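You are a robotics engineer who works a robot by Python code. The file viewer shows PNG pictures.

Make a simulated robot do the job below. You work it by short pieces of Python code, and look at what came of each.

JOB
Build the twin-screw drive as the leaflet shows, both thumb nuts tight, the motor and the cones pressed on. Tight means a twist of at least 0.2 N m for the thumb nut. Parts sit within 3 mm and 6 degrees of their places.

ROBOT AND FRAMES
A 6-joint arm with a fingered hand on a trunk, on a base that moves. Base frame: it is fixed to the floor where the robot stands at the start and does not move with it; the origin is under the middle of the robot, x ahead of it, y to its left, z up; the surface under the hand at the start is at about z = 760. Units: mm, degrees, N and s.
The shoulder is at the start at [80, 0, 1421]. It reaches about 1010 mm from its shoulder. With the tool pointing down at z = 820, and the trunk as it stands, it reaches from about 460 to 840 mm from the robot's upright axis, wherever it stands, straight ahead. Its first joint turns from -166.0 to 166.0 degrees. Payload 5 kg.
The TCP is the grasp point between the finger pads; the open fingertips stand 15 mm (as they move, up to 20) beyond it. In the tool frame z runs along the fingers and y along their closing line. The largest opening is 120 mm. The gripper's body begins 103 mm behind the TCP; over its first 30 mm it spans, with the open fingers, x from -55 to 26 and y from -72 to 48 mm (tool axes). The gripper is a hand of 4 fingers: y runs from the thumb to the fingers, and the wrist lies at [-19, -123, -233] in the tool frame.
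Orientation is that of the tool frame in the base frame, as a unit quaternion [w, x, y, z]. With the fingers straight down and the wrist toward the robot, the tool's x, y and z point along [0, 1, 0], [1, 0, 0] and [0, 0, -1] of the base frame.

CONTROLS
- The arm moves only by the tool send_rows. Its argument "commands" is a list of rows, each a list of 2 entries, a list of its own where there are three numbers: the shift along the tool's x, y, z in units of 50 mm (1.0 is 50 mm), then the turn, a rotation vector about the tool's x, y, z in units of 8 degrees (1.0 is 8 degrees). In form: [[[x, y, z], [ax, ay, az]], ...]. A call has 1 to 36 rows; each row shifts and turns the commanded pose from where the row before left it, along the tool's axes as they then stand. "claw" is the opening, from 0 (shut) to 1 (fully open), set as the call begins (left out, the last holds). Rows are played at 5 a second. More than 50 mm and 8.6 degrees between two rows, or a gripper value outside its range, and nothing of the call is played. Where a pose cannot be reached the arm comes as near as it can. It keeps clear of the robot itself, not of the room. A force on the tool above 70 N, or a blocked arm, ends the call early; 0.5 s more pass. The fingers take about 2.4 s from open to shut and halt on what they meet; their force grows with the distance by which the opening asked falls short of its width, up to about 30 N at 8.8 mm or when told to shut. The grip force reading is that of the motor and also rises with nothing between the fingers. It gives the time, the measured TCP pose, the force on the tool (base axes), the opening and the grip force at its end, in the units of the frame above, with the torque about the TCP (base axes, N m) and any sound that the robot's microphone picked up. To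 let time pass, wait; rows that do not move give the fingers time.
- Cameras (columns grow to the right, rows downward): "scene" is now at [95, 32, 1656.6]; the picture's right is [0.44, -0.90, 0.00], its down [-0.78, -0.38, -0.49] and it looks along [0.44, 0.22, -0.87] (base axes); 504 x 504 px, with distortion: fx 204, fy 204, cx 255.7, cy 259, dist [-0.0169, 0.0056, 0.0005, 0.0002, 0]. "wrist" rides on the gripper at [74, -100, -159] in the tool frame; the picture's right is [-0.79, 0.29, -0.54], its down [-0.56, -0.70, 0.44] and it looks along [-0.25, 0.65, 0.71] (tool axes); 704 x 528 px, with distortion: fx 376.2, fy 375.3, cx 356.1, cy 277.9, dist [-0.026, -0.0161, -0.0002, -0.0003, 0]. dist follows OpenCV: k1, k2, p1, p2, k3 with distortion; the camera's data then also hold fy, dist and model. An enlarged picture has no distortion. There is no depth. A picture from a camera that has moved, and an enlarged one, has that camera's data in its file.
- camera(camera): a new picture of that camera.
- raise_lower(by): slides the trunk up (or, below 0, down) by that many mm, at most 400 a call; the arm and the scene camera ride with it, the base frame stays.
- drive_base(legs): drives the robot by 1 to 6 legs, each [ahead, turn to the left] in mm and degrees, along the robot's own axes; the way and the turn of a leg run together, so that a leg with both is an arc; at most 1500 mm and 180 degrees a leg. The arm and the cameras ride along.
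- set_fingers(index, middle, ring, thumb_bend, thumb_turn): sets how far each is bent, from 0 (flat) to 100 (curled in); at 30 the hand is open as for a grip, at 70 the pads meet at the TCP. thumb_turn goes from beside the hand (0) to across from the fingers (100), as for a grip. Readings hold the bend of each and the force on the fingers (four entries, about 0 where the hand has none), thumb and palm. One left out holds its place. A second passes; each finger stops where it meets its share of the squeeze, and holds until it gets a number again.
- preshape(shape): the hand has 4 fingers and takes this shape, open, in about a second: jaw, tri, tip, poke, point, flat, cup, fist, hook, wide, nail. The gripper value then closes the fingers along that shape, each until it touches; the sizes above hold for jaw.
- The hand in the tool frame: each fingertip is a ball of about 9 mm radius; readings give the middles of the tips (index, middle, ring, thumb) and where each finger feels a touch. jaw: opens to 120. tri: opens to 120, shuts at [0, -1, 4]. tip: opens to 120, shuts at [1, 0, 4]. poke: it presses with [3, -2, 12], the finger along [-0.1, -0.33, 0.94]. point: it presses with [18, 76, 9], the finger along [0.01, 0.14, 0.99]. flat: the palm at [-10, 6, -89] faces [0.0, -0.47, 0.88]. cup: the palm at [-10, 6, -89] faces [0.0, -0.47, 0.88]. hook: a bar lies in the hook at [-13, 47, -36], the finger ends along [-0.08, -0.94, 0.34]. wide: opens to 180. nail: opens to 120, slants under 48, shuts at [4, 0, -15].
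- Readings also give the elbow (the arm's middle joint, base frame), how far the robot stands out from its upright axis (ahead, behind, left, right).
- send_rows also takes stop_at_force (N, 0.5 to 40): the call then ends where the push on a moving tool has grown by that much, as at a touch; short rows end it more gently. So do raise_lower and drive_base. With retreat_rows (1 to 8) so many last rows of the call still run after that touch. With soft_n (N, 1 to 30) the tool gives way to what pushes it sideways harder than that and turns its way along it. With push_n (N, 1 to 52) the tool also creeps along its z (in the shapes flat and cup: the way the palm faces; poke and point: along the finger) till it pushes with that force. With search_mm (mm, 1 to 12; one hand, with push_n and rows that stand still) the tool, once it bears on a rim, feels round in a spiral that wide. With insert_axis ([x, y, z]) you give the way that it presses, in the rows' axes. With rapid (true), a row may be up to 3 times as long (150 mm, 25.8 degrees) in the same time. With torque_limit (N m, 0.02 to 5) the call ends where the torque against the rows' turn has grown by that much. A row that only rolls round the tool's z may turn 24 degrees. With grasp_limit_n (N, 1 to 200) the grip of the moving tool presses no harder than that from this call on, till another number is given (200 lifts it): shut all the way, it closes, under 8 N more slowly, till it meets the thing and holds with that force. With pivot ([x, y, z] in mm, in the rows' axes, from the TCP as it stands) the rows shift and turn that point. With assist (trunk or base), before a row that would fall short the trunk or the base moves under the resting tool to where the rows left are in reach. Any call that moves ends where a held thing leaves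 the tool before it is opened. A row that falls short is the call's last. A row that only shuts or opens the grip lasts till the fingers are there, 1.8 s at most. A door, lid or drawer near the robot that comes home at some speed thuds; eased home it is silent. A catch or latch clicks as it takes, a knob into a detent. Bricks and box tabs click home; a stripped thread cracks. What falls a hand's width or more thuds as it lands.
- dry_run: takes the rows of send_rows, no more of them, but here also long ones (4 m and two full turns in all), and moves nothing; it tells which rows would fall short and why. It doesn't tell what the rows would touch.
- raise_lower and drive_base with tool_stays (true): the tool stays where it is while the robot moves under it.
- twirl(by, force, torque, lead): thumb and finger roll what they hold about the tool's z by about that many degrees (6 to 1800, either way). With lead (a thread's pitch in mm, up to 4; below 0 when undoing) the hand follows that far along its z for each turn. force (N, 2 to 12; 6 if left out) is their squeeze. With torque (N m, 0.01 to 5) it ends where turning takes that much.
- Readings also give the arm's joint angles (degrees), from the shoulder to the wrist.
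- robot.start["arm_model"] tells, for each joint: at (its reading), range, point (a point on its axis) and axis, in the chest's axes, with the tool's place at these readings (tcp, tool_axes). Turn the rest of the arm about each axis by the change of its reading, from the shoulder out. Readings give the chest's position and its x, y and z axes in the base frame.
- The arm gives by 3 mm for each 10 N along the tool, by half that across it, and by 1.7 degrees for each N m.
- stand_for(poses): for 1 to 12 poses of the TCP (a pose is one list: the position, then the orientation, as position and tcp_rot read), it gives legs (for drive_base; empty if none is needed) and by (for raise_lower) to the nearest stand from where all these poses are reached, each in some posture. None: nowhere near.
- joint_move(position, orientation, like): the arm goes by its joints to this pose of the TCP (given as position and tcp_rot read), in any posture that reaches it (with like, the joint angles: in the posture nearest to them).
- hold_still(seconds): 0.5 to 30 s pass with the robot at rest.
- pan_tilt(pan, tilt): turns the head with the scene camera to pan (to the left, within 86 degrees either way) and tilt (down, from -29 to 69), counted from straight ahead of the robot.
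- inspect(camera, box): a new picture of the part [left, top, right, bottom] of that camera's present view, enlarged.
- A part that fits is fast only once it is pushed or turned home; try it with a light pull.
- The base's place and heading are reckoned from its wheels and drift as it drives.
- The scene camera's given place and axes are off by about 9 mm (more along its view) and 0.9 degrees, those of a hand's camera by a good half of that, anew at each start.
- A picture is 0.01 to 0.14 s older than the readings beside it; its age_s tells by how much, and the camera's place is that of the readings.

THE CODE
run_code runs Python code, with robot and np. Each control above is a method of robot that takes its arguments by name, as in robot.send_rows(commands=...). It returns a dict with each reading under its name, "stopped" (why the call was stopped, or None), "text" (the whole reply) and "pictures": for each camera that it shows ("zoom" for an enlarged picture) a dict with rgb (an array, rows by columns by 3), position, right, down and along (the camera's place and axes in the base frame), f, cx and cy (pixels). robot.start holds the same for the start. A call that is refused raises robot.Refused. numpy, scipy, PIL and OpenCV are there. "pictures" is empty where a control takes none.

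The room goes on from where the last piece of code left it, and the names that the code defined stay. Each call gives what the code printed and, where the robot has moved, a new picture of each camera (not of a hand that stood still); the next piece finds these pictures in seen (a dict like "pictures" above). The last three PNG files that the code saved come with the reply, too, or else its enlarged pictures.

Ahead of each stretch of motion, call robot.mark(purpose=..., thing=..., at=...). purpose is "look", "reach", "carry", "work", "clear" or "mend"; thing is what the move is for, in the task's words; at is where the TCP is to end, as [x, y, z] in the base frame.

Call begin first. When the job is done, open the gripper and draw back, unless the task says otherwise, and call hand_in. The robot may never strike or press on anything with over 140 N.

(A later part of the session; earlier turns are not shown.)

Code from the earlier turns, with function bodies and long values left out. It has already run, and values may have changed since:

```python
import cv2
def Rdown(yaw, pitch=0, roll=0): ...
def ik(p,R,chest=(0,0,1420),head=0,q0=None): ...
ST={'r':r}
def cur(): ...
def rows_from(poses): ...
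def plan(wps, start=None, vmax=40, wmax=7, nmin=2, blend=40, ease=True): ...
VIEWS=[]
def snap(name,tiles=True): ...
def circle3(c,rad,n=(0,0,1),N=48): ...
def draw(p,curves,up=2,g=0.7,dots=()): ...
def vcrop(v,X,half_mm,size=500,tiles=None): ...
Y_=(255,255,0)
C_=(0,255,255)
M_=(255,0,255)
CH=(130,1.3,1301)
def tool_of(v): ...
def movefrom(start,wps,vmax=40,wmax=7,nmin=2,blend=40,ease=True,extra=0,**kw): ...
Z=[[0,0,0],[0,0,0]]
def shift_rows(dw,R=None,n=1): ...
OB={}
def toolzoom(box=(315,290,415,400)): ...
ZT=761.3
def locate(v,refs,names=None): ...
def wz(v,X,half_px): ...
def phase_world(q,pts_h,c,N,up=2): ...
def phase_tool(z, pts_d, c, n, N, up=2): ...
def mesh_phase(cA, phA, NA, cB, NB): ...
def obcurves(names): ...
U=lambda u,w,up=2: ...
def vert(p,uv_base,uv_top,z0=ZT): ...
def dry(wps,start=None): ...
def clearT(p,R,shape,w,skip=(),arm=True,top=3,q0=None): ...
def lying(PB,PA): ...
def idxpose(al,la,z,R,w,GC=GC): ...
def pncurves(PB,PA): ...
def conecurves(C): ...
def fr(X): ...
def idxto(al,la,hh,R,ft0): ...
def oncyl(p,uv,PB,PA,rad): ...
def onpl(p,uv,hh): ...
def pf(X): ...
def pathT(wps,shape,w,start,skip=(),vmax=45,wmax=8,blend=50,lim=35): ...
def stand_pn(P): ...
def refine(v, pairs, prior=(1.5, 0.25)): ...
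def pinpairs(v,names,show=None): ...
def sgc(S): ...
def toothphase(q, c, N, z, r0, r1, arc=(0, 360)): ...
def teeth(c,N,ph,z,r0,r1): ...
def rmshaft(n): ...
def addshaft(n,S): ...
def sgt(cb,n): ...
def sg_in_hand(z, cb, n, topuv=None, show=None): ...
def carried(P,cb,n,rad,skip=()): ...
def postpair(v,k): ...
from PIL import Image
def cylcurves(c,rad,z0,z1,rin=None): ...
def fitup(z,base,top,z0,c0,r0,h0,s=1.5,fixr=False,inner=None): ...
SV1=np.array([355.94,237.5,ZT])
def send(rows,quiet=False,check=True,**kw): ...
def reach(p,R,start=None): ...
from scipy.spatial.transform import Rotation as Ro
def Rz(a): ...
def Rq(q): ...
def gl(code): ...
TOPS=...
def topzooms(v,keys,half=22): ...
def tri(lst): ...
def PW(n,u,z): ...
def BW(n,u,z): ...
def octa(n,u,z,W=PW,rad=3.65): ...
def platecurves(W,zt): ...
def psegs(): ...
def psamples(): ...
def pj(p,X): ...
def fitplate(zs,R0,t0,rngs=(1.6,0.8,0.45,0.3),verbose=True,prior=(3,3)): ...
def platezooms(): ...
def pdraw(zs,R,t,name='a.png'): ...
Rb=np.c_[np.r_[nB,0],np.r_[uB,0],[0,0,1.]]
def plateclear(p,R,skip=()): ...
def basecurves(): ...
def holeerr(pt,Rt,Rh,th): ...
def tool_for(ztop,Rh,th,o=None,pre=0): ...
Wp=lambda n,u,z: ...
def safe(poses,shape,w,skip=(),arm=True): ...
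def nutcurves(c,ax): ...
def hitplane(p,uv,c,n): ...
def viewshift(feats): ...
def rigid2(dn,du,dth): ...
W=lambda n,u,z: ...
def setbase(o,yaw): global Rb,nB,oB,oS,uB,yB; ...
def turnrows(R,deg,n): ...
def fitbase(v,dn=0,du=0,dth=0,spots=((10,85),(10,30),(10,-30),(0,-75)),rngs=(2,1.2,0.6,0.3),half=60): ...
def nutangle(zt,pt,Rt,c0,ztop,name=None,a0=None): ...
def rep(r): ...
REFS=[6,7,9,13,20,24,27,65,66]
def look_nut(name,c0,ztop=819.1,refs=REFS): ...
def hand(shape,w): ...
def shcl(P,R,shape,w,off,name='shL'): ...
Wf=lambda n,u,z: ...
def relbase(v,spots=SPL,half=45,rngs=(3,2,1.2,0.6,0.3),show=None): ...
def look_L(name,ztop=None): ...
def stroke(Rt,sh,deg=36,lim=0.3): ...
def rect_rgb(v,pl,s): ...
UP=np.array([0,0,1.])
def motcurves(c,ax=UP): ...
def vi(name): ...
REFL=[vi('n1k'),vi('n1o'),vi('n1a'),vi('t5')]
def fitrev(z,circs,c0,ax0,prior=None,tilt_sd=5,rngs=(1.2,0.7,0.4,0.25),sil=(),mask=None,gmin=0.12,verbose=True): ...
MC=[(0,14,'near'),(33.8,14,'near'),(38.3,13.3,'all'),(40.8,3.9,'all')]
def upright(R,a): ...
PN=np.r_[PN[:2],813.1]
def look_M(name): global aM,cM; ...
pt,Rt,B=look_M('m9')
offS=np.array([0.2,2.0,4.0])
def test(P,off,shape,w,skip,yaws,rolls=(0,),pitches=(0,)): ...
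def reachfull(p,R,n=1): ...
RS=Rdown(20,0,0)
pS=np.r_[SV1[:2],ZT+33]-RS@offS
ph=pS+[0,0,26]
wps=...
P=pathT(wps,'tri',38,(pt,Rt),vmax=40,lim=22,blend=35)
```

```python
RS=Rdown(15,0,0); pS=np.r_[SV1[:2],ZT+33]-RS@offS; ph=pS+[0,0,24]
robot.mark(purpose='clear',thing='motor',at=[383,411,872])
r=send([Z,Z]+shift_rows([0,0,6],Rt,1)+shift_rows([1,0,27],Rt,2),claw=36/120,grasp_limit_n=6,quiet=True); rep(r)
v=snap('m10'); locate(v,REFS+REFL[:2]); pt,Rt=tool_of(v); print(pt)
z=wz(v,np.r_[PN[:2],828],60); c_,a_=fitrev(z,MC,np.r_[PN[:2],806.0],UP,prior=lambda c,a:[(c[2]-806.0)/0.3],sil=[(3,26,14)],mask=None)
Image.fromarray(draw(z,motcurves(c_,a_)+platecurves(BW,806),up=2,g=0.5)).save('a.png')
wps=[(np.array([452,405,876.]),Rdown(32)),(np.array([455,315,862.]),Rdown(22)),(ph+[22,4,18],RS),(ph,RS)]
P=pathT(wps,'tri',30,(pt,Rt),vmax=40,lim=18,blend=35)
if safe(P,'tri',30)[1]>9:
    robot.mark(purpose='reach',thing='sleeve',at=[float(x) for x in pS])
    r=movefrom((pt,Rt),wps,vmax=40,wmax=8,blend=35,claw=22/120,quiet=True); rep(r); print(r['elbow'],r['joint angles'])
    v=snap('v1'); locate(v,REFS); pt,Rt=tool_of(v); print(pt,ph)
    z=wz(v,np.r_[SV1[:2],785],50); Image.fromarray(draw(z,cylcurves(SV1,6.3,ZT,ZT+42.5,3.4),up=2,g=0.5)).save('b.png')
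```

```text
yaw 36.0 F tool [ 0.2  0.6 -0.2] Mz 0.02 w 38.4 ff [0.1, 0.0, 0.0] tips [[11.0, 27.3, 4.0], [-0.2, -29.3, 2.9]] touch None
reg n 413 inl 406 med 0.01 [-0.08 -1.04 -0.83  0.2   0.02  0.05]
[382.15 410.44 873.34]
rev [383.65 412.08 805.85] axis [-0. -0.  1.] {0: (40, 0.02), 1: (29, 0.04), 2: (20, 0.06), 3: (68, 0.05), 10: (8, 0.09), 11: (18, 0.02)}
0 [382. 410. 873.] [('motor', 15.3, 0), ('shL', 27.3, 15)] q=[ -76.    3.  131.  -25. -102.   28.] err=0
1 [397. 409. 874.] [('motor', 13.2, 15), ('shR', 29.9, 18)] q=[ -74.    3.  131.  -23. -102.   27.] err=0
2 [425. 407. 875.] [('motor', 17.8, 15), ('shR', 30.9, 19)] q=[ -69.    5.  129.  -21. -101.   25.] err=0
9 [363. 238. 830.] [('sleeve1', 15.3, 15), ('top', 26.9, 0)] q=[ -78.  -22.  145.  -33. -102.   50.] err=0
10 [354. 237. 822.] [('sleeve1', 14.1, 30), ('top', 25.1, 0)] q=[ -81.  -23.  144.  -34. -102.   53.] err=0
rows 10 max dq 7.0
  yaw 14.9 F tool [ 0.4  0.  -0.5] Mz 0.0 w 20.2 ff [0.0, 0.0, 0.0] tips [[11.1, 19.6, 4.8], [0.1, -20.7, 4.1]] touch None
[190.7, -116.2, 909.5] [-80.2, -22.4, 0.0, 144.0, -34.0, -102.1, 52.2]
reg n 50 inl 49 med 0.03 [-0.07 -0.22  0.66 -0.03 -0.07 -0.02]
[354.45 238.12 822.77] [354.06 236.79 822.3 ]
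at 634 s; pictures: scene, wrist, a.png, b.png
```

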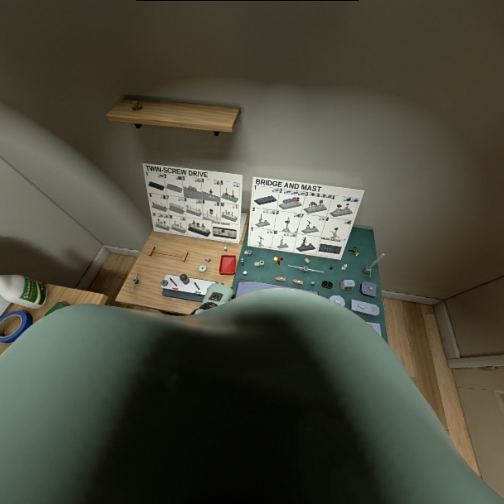

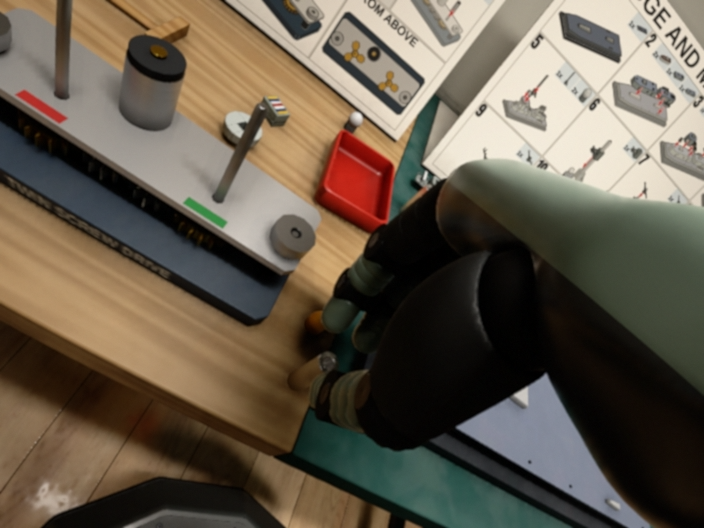

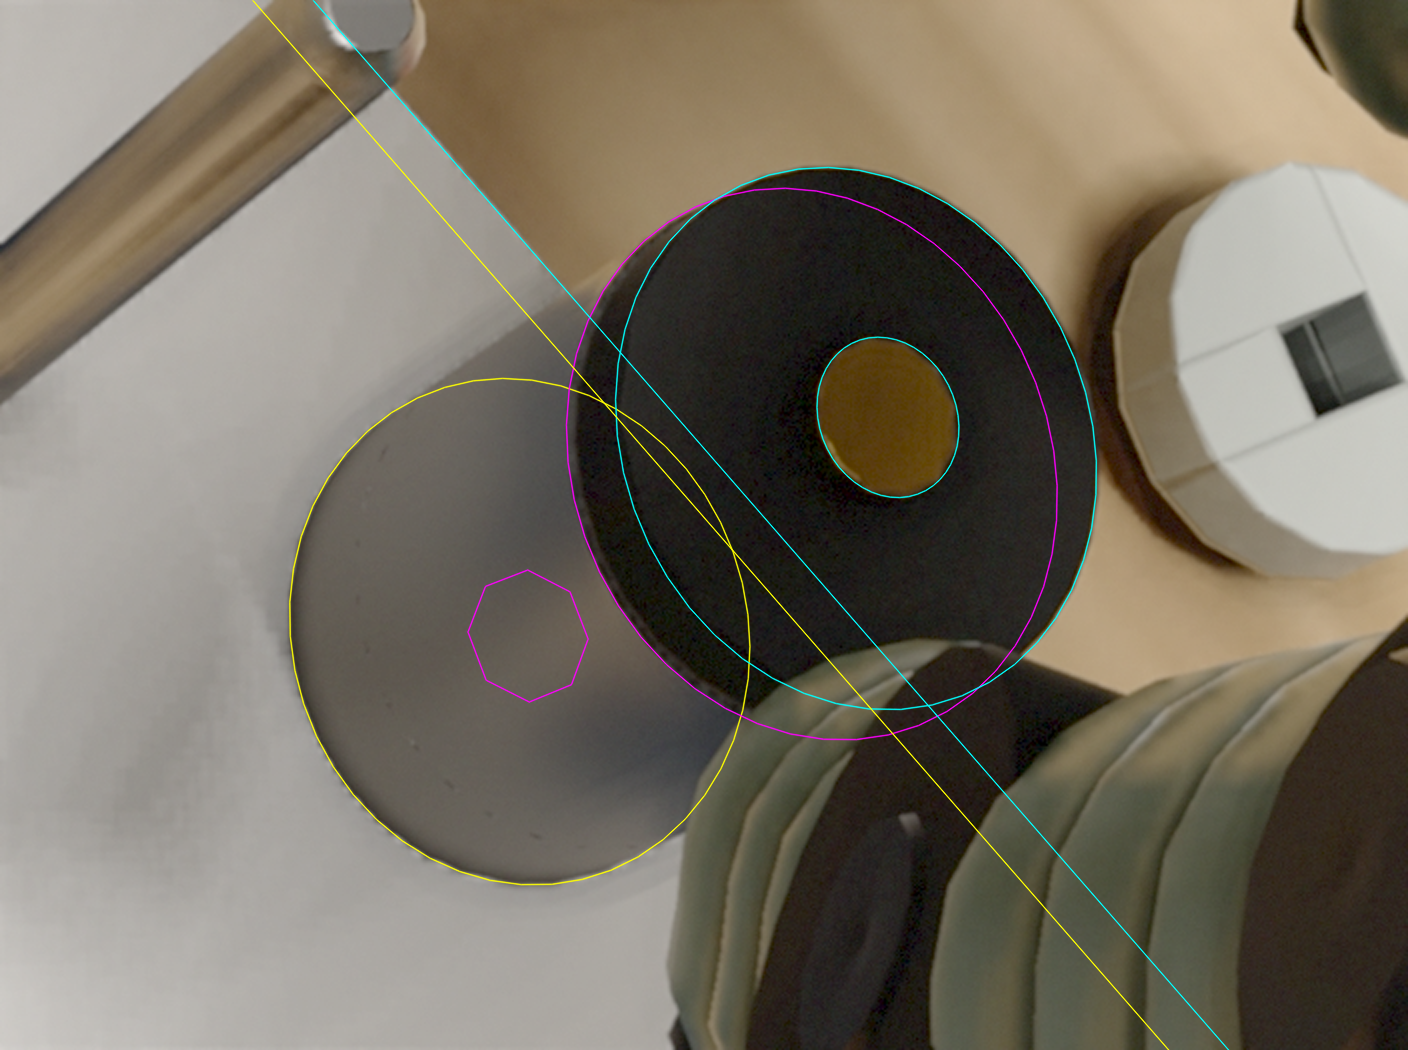

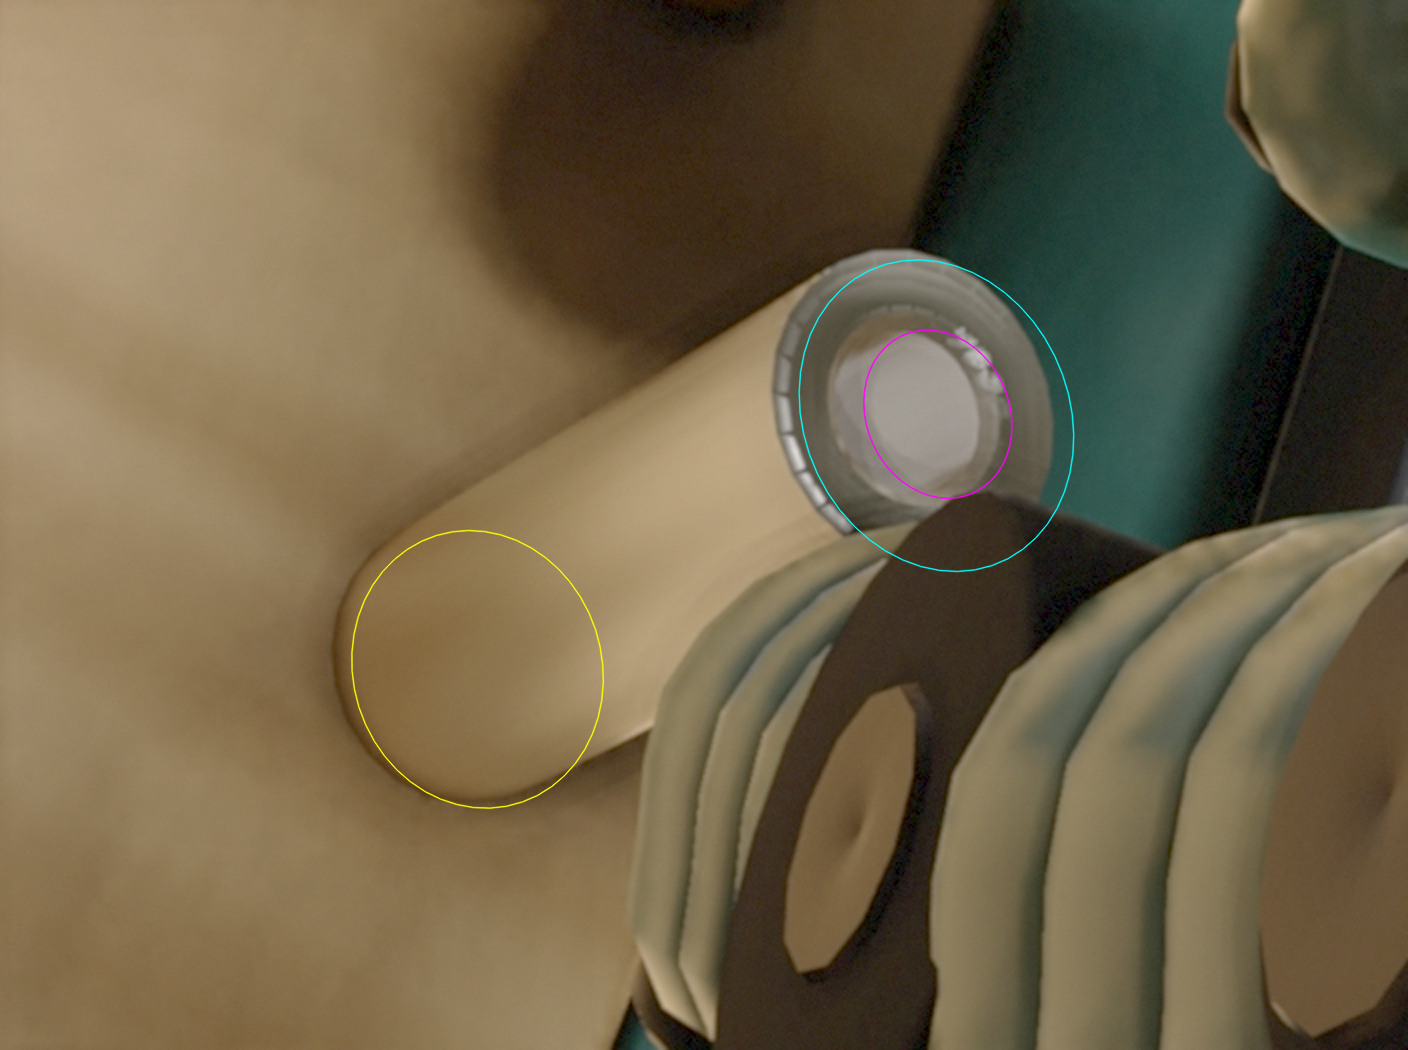

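```python
OB['motor']=('c',np.array([383.65,412.0]),14.2,847.3,806)
x=fitup(z,[(335,650),(345,590),(380,545),(350,730),(400,783),(470,799)],[(773,385),(783,325),(820,272),(790,470),(830,522),(885,249),(960,268),(1030,340),(1052,430)],ZT,SV1,6.3,42.5,s=2,inner=[(829,385),(895,308),(1008,430),(900,503),(968,340)])
SC=[(0,6.45,'near'),(42.0,6.5,'all'),(42.5,3.95,'all')]
def slcurves(c,ax=UP): return [(circle3(c,6.45,ax),Y_),(circle3(c+42*ax,6.5,ax),C_),(circle3(c+42.5*ax,3.95,ax),M_)]
c_,a_=fitrev(z,SC,np.r_[x[:2],ZT],UP,prior=lambda c,a:[(c[2]-ZT)/0.1],tilt_sd=2,sil=[(2,36,6.45)],mask=lambda q:q[1]>255 and q[0]>320 and q[1]>255+max(0,(420-q[0])*0.9),rngs=(0.6,0.4,0.25))
Image.fromarray(draw(z,slcurves(c_,a_),up=2,g=0.5)).save('a.png')
```

```text
centre [355.67 238.36] r 6.42 h 42.06 rms 0.071
 inner r [np.float64(3.87), np.float64(4.0), np.float64(4.36), np.float64(4.07), np.float64(3.96)]
rev [355.58 238.33 761.3 ] axis [0. 0. 1.] {0: (35, 0.02), 1: (52, 0.02), 2: (51, 0.1), 10: (6, 0.05), 11: (17, 0.01)}
at 634 s; pictures: a.png
```

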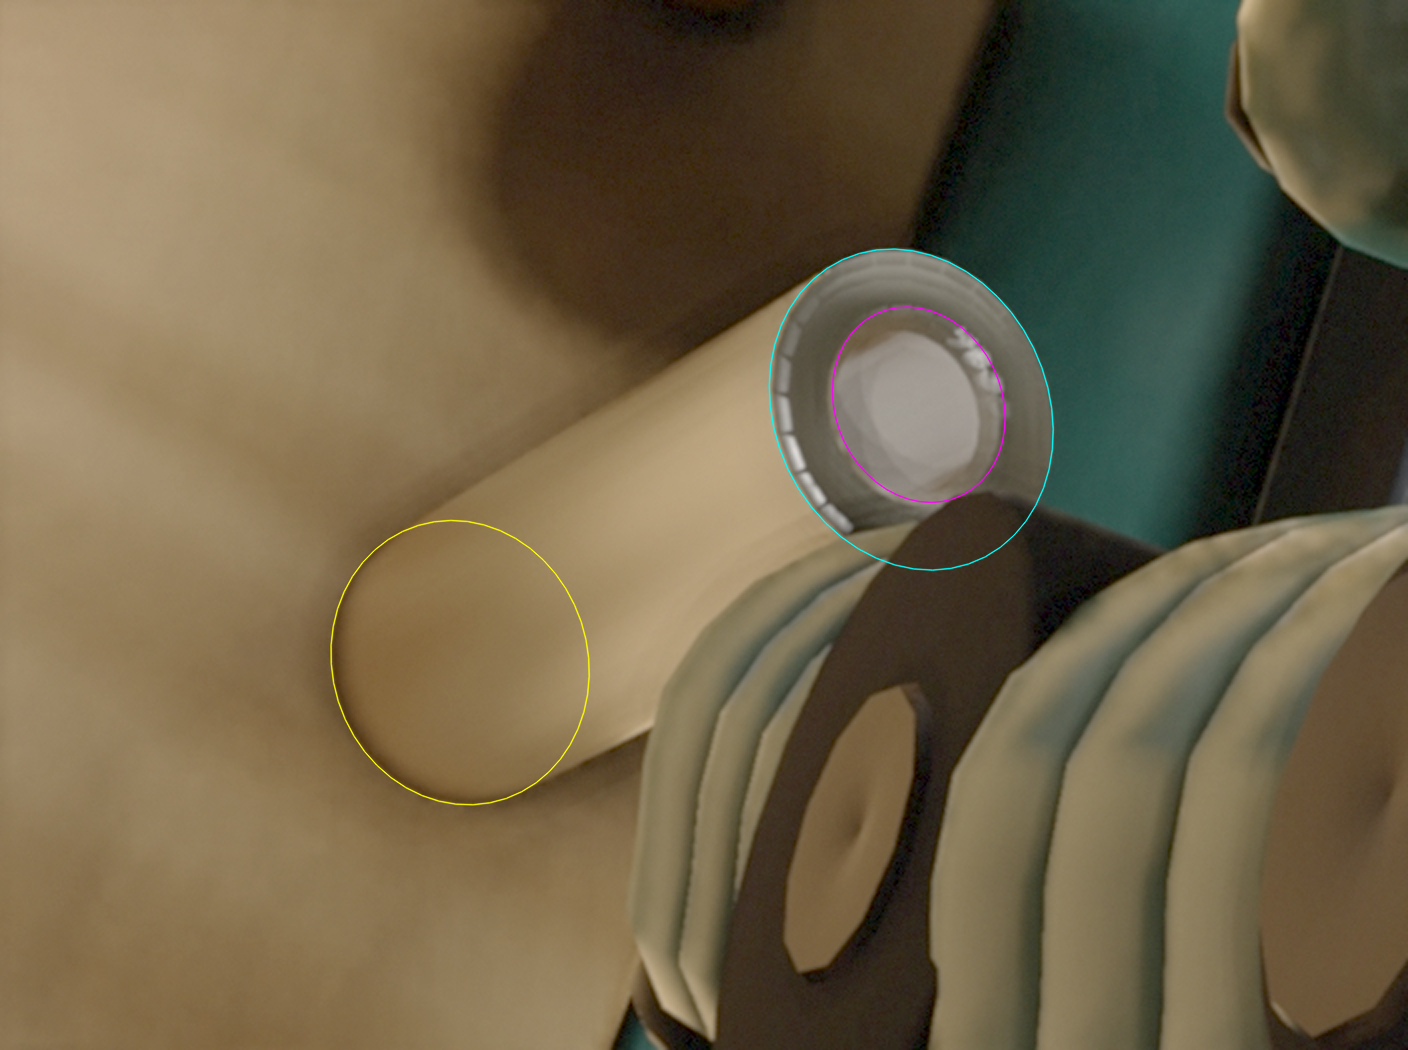

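```python
SV1=c_.copy(); offS=np.array([0.2,2.4,4.0])
RS=Rdown(15,3,0); pS=np.r_[SV1[:2],ZT+33]-RS@offS; print(clearT(pS,RS,'tri',20,skip=('sleeve1',)),reach(pS,RS))
r=movefrom((pt,Rt),[(pS+[0,0,14],RS),(pS,RS)],vmax=7,wmax=2,blend=5,stop_at_force=3,quiet=True); print(r['stopped']); rep(r)
v=snap('v2'); locate(v,REFS); pt,Rt=tool_of(v); print(pt,pS)
z1=toolzoom((275,305,385,410)); ax=Rt.T@UP; c0=Rt.T@(SV1-pt)
thm=lambda q:(q[1]>300 and q[0]>235+max(0,(400-q[1])*0.9))
cS,aS=fitrev(z1,SC,c0,ax,prior=lambda c,a:[(c[2]-c0[2])/0.2],tilt_sd=1,sil=[(2,36,6.45)],mask=thm,rngs=(1.0,0.6,0.4,0.25))
print('axis at grip',cS+33*aS)
Image.fromarray(draw(z1,slcurves(cS,aS),up=2,g=0.5)).save('a.png')
```

```text
([('cone1', 14.0, 0), ('bplate', 21.0, 30), ('base', 21.7, 0)], 'q=[-84. -26. 140. -37. -97.  59.] err=0') every row is in reach
None
  yaw 14.9 F tool [ 0.5  0.5 -0.1] Mz 0.0 w 20.2 ff [0.0, 0.0, 0.0] tips [[11.1, 19.6, 4.8], [0.1, -20.7, 4.1]] touch None
reg n 34 inl 34 med 0.03 [ 0.08 -0.44  2.   -0.06 -0.12 -0.  ]
[352.18 237.6  799.83] [353.11 237.46 798.17]
rev [-0.55  1.74 38.64] axis [ 0.    0.05 -1.  ] {0: (24, 0.03), 1: (65, 0.03), 2: (31, 0.08), 10: (3, 0.1), 11: (17, 0.06)}
axis at grip [-0.46  3.41  5.68]
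at 636 s; pictures: scene, wrist, a.png
```

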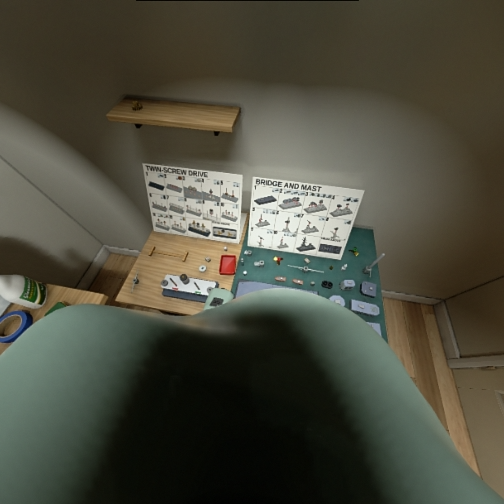

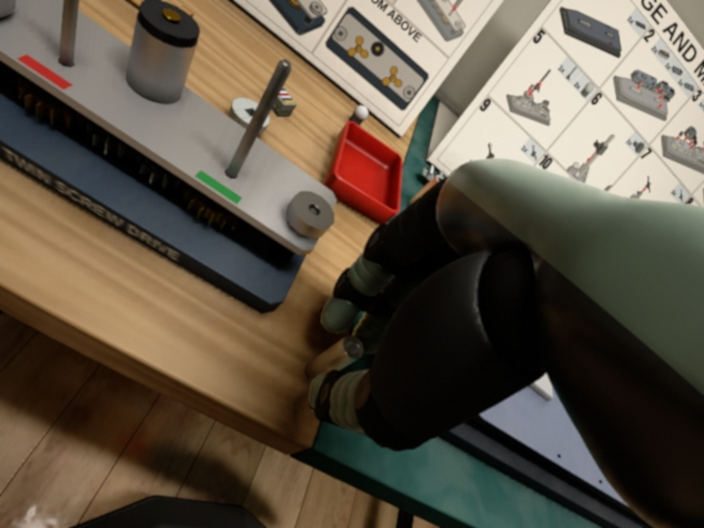

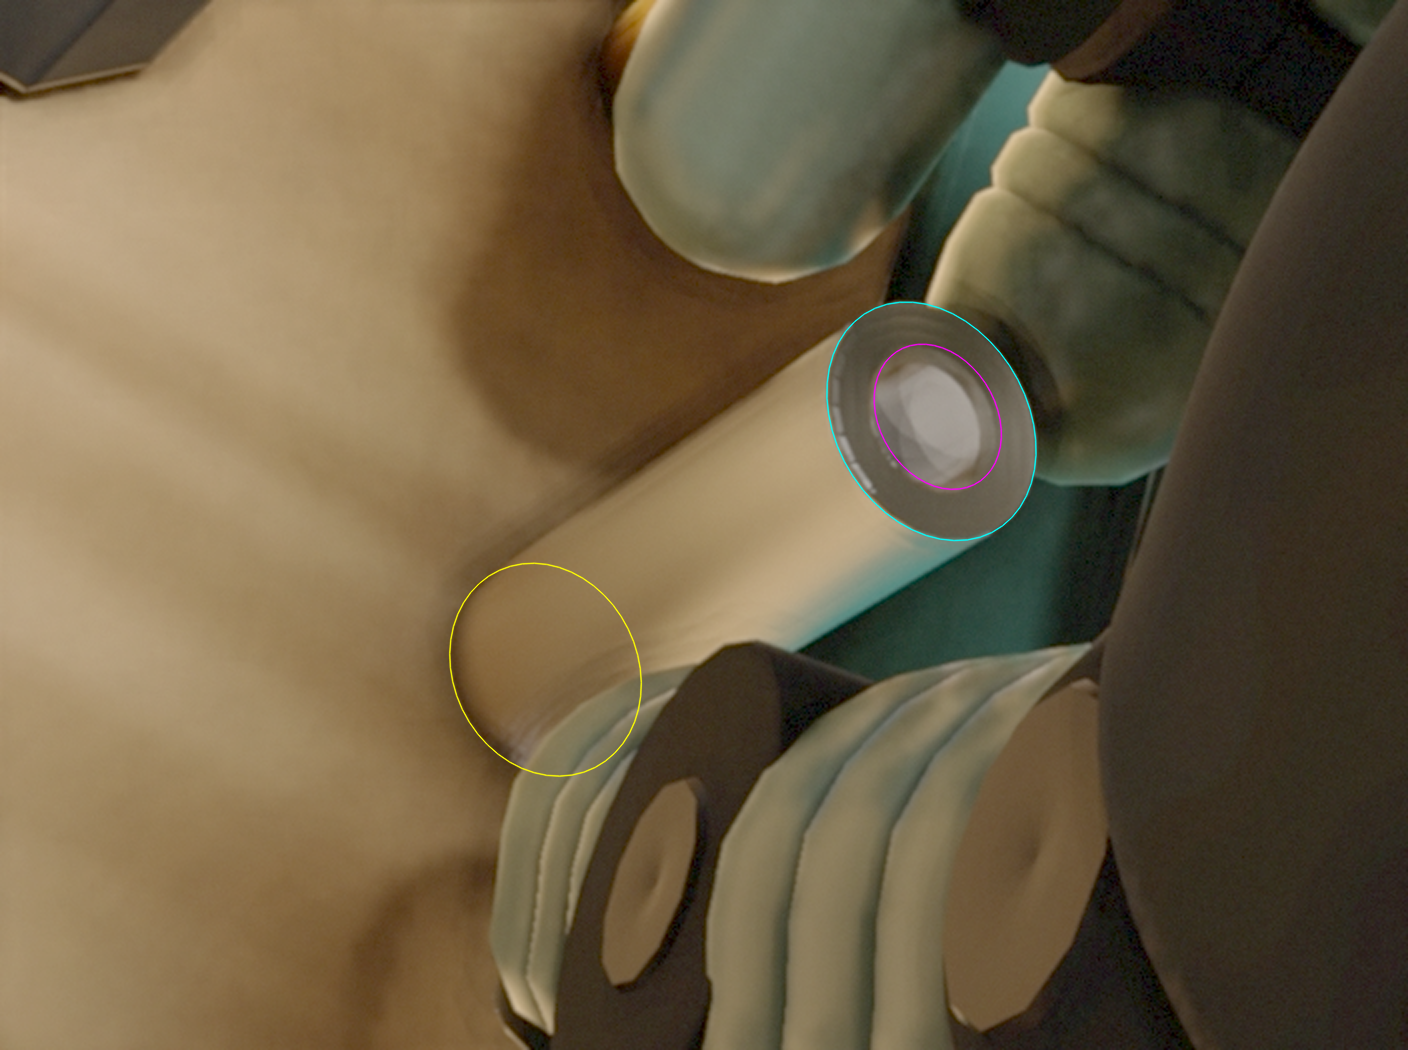

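```python
SPR=((-10,-92),(25,-85),(-12,-45),(-10,5),(25,-40))
print(cur()[0], VIEWS[-2]['r']['position'])
R_,t_,yaw=fitbase(v,spots=SPR,half=55,rngs=(2,1.2,0.6,0.3))
v1=VIEWS[-2]
zs=[vcrop(v1,BW(n,u,806),25,600) for n,u in SPR]
R1,t1=fitplate(zs,Rb,BW(0,0,806.5),rngs=(2,1.2,0.6,0.3),prior=(1,2)); print(t1)
print('sleeve from v1 via plate', SV1-t1, ' tool now via plate', pt-t_)
c0=Rt.T@((SV1-t1)-(pt-t_)); print(c0+33*ax)
c2,a2=fitrev(z1,SC,c0,ax,prior=lambda c,a:[(c[2]-c0[2])/5],tilt_sd=0.1,sil=[(2,36,6.45)],mask=thm,rngs=(0.6,0.4,0.25)); print(c2+33*a2)
```

```text
[353.5 238.1 798.4] [354.5, 238.9, 822.5]
plate fit n 263 med 0.022 {np.str_('postR'): (2, 0.11), np.str_('o'): (157, 0.02), np.str_('b'): (71, 0.03), np.str_('shR'): (33, 0.08)} d rot [0.28 0.32 0.13] d t [-0.55  0.81  0.87]
centre [364.05 392.01 807.37] yaw 17.1 tilt [-0.23  0.36]
plate fit n 224 med 0.028 {np.str_('shR'): (20, 0.15), np.str_('b'): (65, 0.08), np.str_('postR'): (2, 0.11), np.str_('o'): (133, 0.02), np.str_('pn'): (4, 0.21)} d rot [ 0.19  0.12 -0.07] d t [-0.3   1.1   0.28]
[364.3  392.3  806.78]
sleeve from v1 via plate [  -8.73 -153.97  -45.48]  tool now via plate [ -11.87 -154.4    -7.54]
[-0.42  2.92  5.08]
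rev [-0.34  1.44 37.96] axis [ 0.01  0.05 -1.  ] {0: (24, 0.03), 1: (58, 0.04), 2: (36, 0.08), 10: (3, 0.04), 11: (16, 0.07)}
[-0.18  2.96  5.  ]
at 636 s; pictures: 2866_zoom.png, 2867_zoom.png, 2868_zoom.png
```

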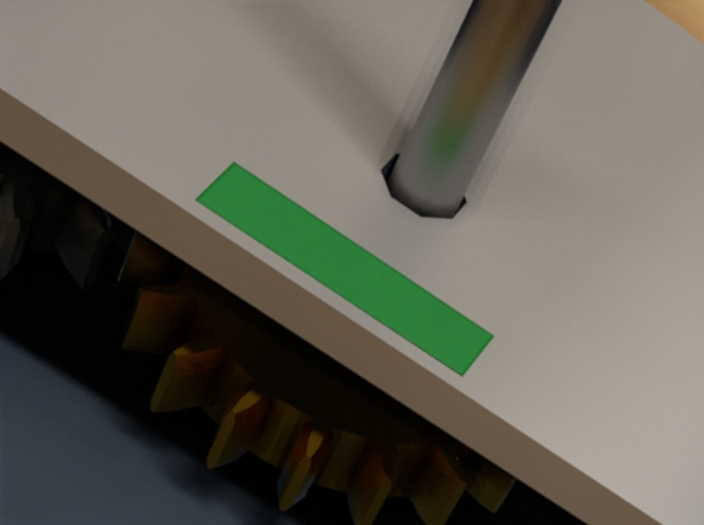

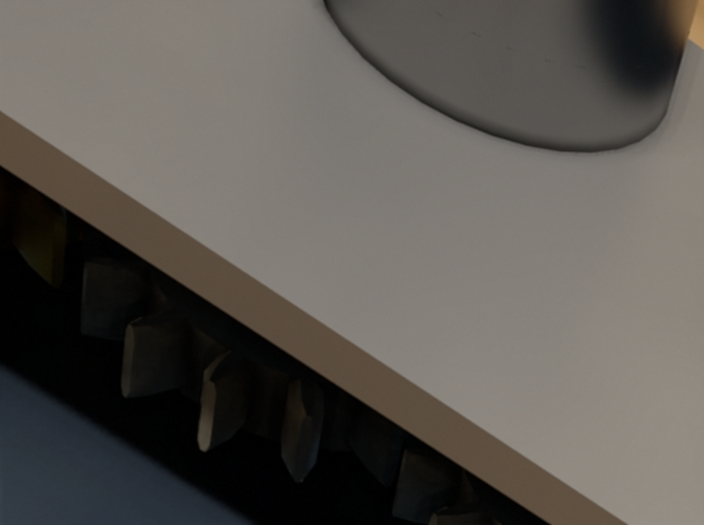

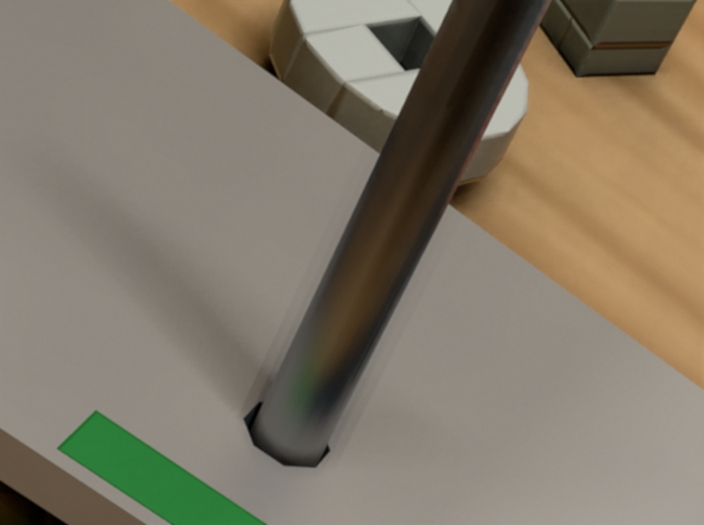

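```python
r=send([Z]*5,claw=0,grasp_limit_n=6,quiet=True); rep(r); print(r['fingertips'])
z1=toolzoom((275,305,385,410)); Image.fromarray(draw(z1,slcurves(c2,a2),up=2,g=0.5)).save('b.png')
if 2<r['grip_width']<13 and r['finger forces'][4]>2.5:
    robot.mark(purpose='carry',thing='sleeve',at=[376,346,843])
    r=send(shift_rows([0,0,4],Rt,1)+shift_rows([2,0,16],Rt,2),quiet=True); rep(r)
    z1=toolzoom((275,305,385,410)); Image.fromarray(draw(z1,slcurves(c2,a2),up=2,g=0.5)).save('a.png')
```

```text
yaw 14.9 F tool [-0.1  0.  -0.1] Mz -0.01 w 2.5 ff [3.3, 3.5, 4.7] tips [[10.3, 8.9, 5.1], [-0.6, -12.1, 3.1]] touch [[4.7, 6.5, 4.8], [-5.1, 6.0, 4.8], None, [-1.4, -4.1, 4.1]]
[[10.3, 8.9, 5.1], [-10.5, 10.4, 3.9], [-33.4, -5.6, -76.1], [-0.6, -12.1, 3.1]]
  yaw 14.8 F tool [-0.9 -0.2  0.5] Mz 0.01 w 0.6 ff [3.1, 3.8, 5.3] tips [[11.0, 7.9, 4.9], [0.3, -11.2, 3.5]] touch [[4.3, 6.0, 5.5], [-6.0, 6.2, 4.1], None, [-1.6, -3.1, 4.2]]
at 639 s; pictures: scene, wrist, b.png, a.png
```

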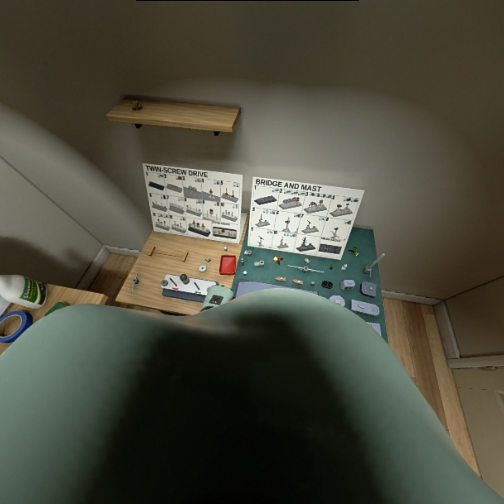

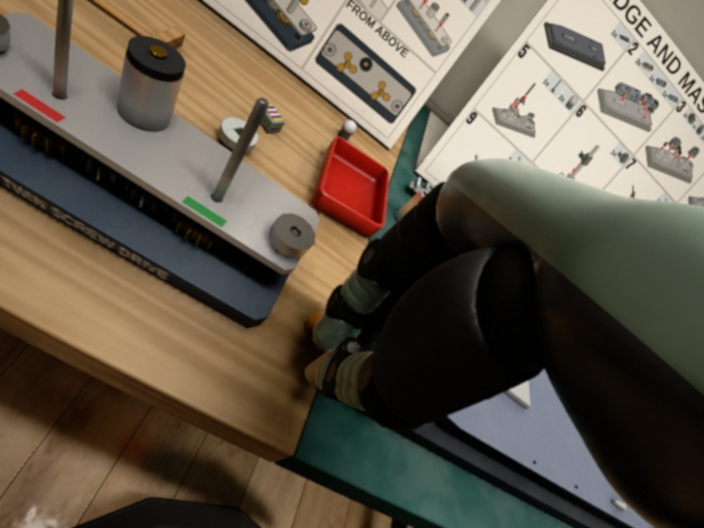

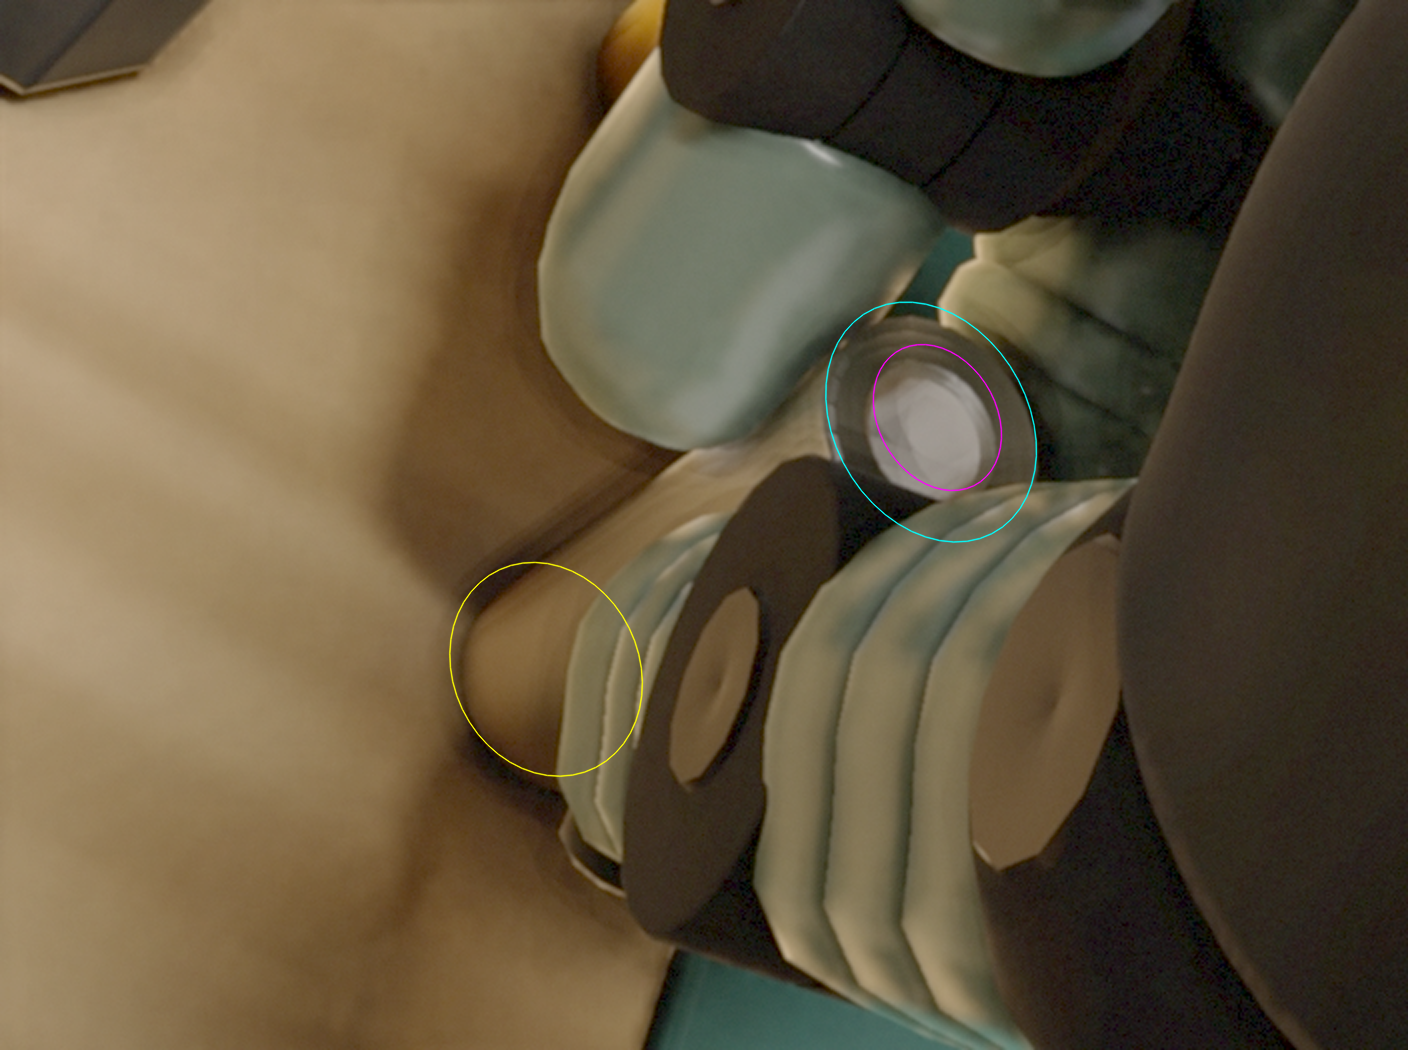

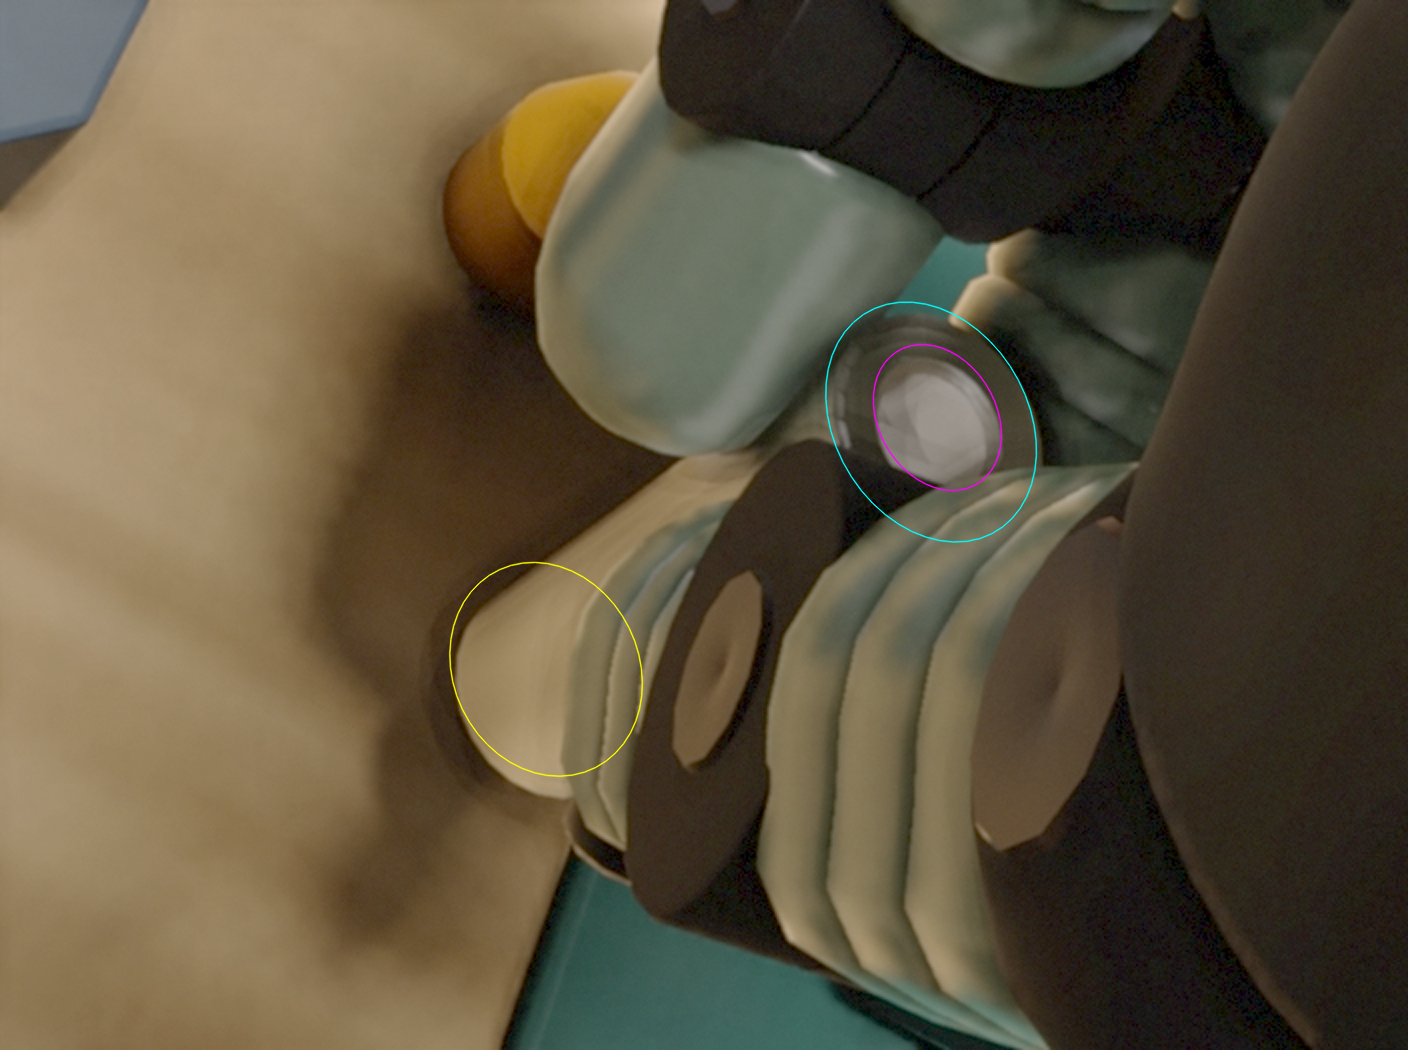

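```python
from matplotlib.path import Path as MPath
```

```text
Traceback (most recent call last):
  File "code324", line 1, in <module>
    from matplotlib.path import Path as MPath
ModuleNotFoundError: No module named 'matplotlib'
at 639 s; pictures: none, as the robot has not moved
```

```python
THM=np.array([(550,800),(555,680),(575,600),(640,525),(740,470),(800,428),(845,440),(940,478),(1020,452),(1408,450),(1408,1056),(550,1056)],np.float32)/2
IDX=np.array([(525,280),(560,410),(660,470),(740,468),(820,400),(845,330),(960,240),(900,0),(525,0)],np.float32)/2
def mk(polys): return lambda q: any(cv2.pointPolygonTest(p_,(float(q[0]),float(q[1])),False)>=0 for p_ in polys)
SC2=[(0.2,6.45,'near'),(42.0,6.5,'all')]
def fitS(z1,c,a,zb=37.6):
    return fitrev(z1,SC2,c,a,prior=lambda c,a:[(c[2]-zb)/0.3],tilt_sd=5,sil=[(1,20,6.45)],mask=mk([THM,IDX]),rngs=(1.3,0.8,0.5,0.3),gmin=0.08)
cS,aS=fitS(z1,c2+[-0.5,-0.8,0],c2*0+a2)
print('axis at grip',cS+33.3*aS,'world axis',Rt@aS)
Image.fromarray(draw(z1,slcurves(cS,aS),up=2,g=0.5)).save('a.png')
```

```text
rev [-1.08  0.13 37.62] axis [ 0.01  0.06 -1.  ] {0: (33, 0.02), 1: (32, 0.02), 11: (18, 0.04)}
axis at grip [-0.68  2.24  4.38] world axis [0.02 0.01 1.  ]
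at 639 s; pictures: a.png
```

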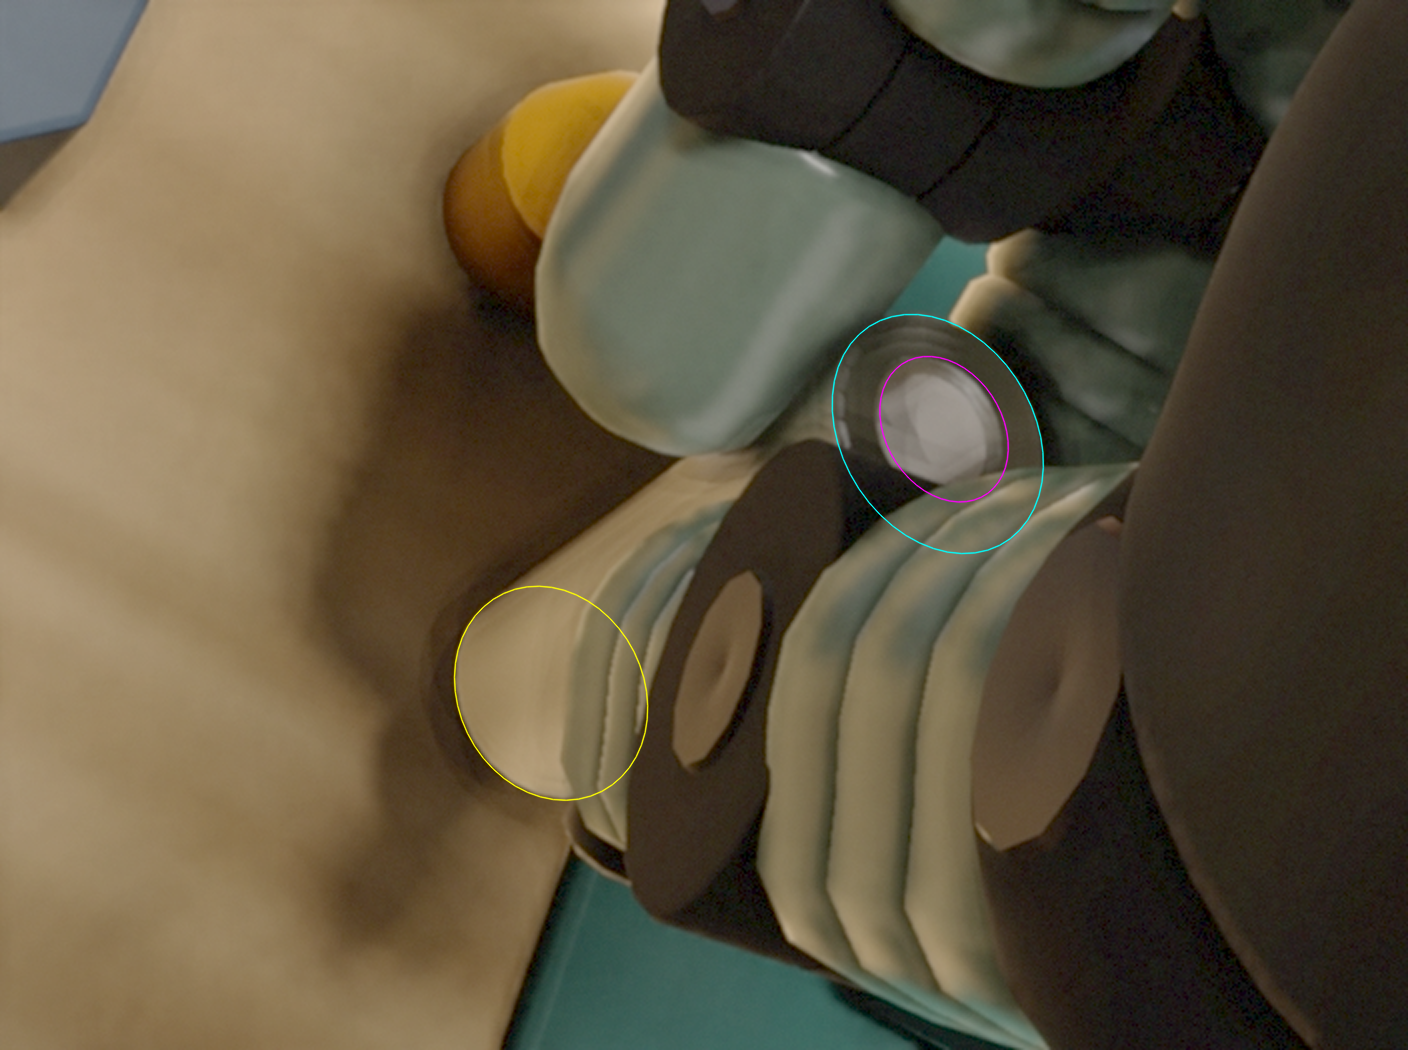

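```python
OB.pop('sleeve1',None)
SHR=TOPS['shR'].copy(); SHL=TOPS['shL'].copy(); print(SHR,SHL)
for y in (35,45,55,65):
    R=upright(Rdown(y,3,0),aS)
    for dz in (6,-70):
        p=SHR+[0,0,dz]-R@cS; q,e,pts=ik(p,R,CH,q0=np.array(ST['r']['joint angles'])); print(y,dz,p.round(0),q.round(1),round(e,1),'elbow',pts[3].round(0),clearT(p,R,'tri',16,skip=('shR',),top=1)[0],reach(p,R))
for ch in (1301,1341,1381):
    R=upright(Rdown(40,3,0),aS); p=SHR+[0,0,6]-R@cS; q,e,pts=ik(p,R,(130,1.3,ch),q0=np.array(ST['r']['joint angles'])); print(ch,q.round(1),pts[3].round(0))
```

```text
[377.97 347.39 876.2 ] [351.23 435.01 876.2 ]
35 6 [376. 346. 920.] [ -75.2   -2.     0.   145.7  -25.8 -108.4   24.3] 0.0 elbow [216.  25. 893.] [('motor', 67.2, 0)] every row is in reach
35 -70 [376. 346. 844.] [-75.2 -10.7   0.  137.8 -24.4 -93.3  31.5] 0.0 elbow [200. -35. 894.] [('motor', 20.9, 5)] every row is in reach
45 6 [376. 346. 920.] [ -70.1   -3.1    0.   147.   -16.2 -105.4   15.6] 1.0 elbow [216.  17. 892.] [('motor', 67.0, 0)] would fall short: row 1 (row 1: joint 3 at its end (1 is at the shoulder); short by 66.0 mm and 14.0 degrees; the last pose is in reach with the trunk moved by 50.0 mm; with assist the robot looks for a place from which the rows are in reach)
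45 -70 [376. 346. 844.] [-70.  -12.2   0.  139.1 -15.5 -88.9  20.2] 0.0 elbow [194. -44. 895.] [('motor', 19.1, 5)] every row is in reach
55 6 [376. 346. 920.] [ -64.3   -3.2    0.   147.    -5.7 -103.9    6.2] 3.6 elbow [217.  16. 892.] [('motor', 67.2, 0)] would fall short: row 1 (row 1: joint 3 at its end (1 is at the shoulder); short by 90.0 mm and 24.0 degrees; the last pose is in reach with the trunk moved by 50.0 mm; with assist the robot looks for a place from which the rows are in reach)
55 -70 [376. 346. 844.] [-64.3 -12.7   0.  139.6  -5.5 -86.5   7.9] 0.0 elbow [187. -46. 895.] [('motor', 18.4, 5)] every row is in reach
65 6 [376. 345. 920.] [ -58.5   -3.1    0.   147.     4.9 -103.6   -3.3] 1.3 elbow [218.  15. 892.] [('motor', 67.7, 0)] would fall short: row 1 (row 1: joint 3 at its end (1 is at the shoulder); short by 104.0 mm and 34.0 degrees; the last pose is in reach with the trunk moved by 50.0 mm; with assist the robot looks for a place from which the rows are in reach)
65 -70 [376. 345. 844.] [-58.6 -12.3   0.  139.2   4.7 -86.5  -4.7] 0.0 elbow [185. -40. 895.] [('motor', 18.8, 5)] every row is in reach
1301 [ -72.7   -2.7    0.   146.6  -21.1 -106.7   20. ] [216.  20. 893.]
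1341 [-72.7  -7.9   0.  142.6 -20.3 -98.1  23.3] [205. -16. 932.]
1381 [-72.7 -11.9   0.  138.1 -20.1 -90.1  26.3] [196. -43. 975.]
at 639 s; pictures: scene, wrist
```

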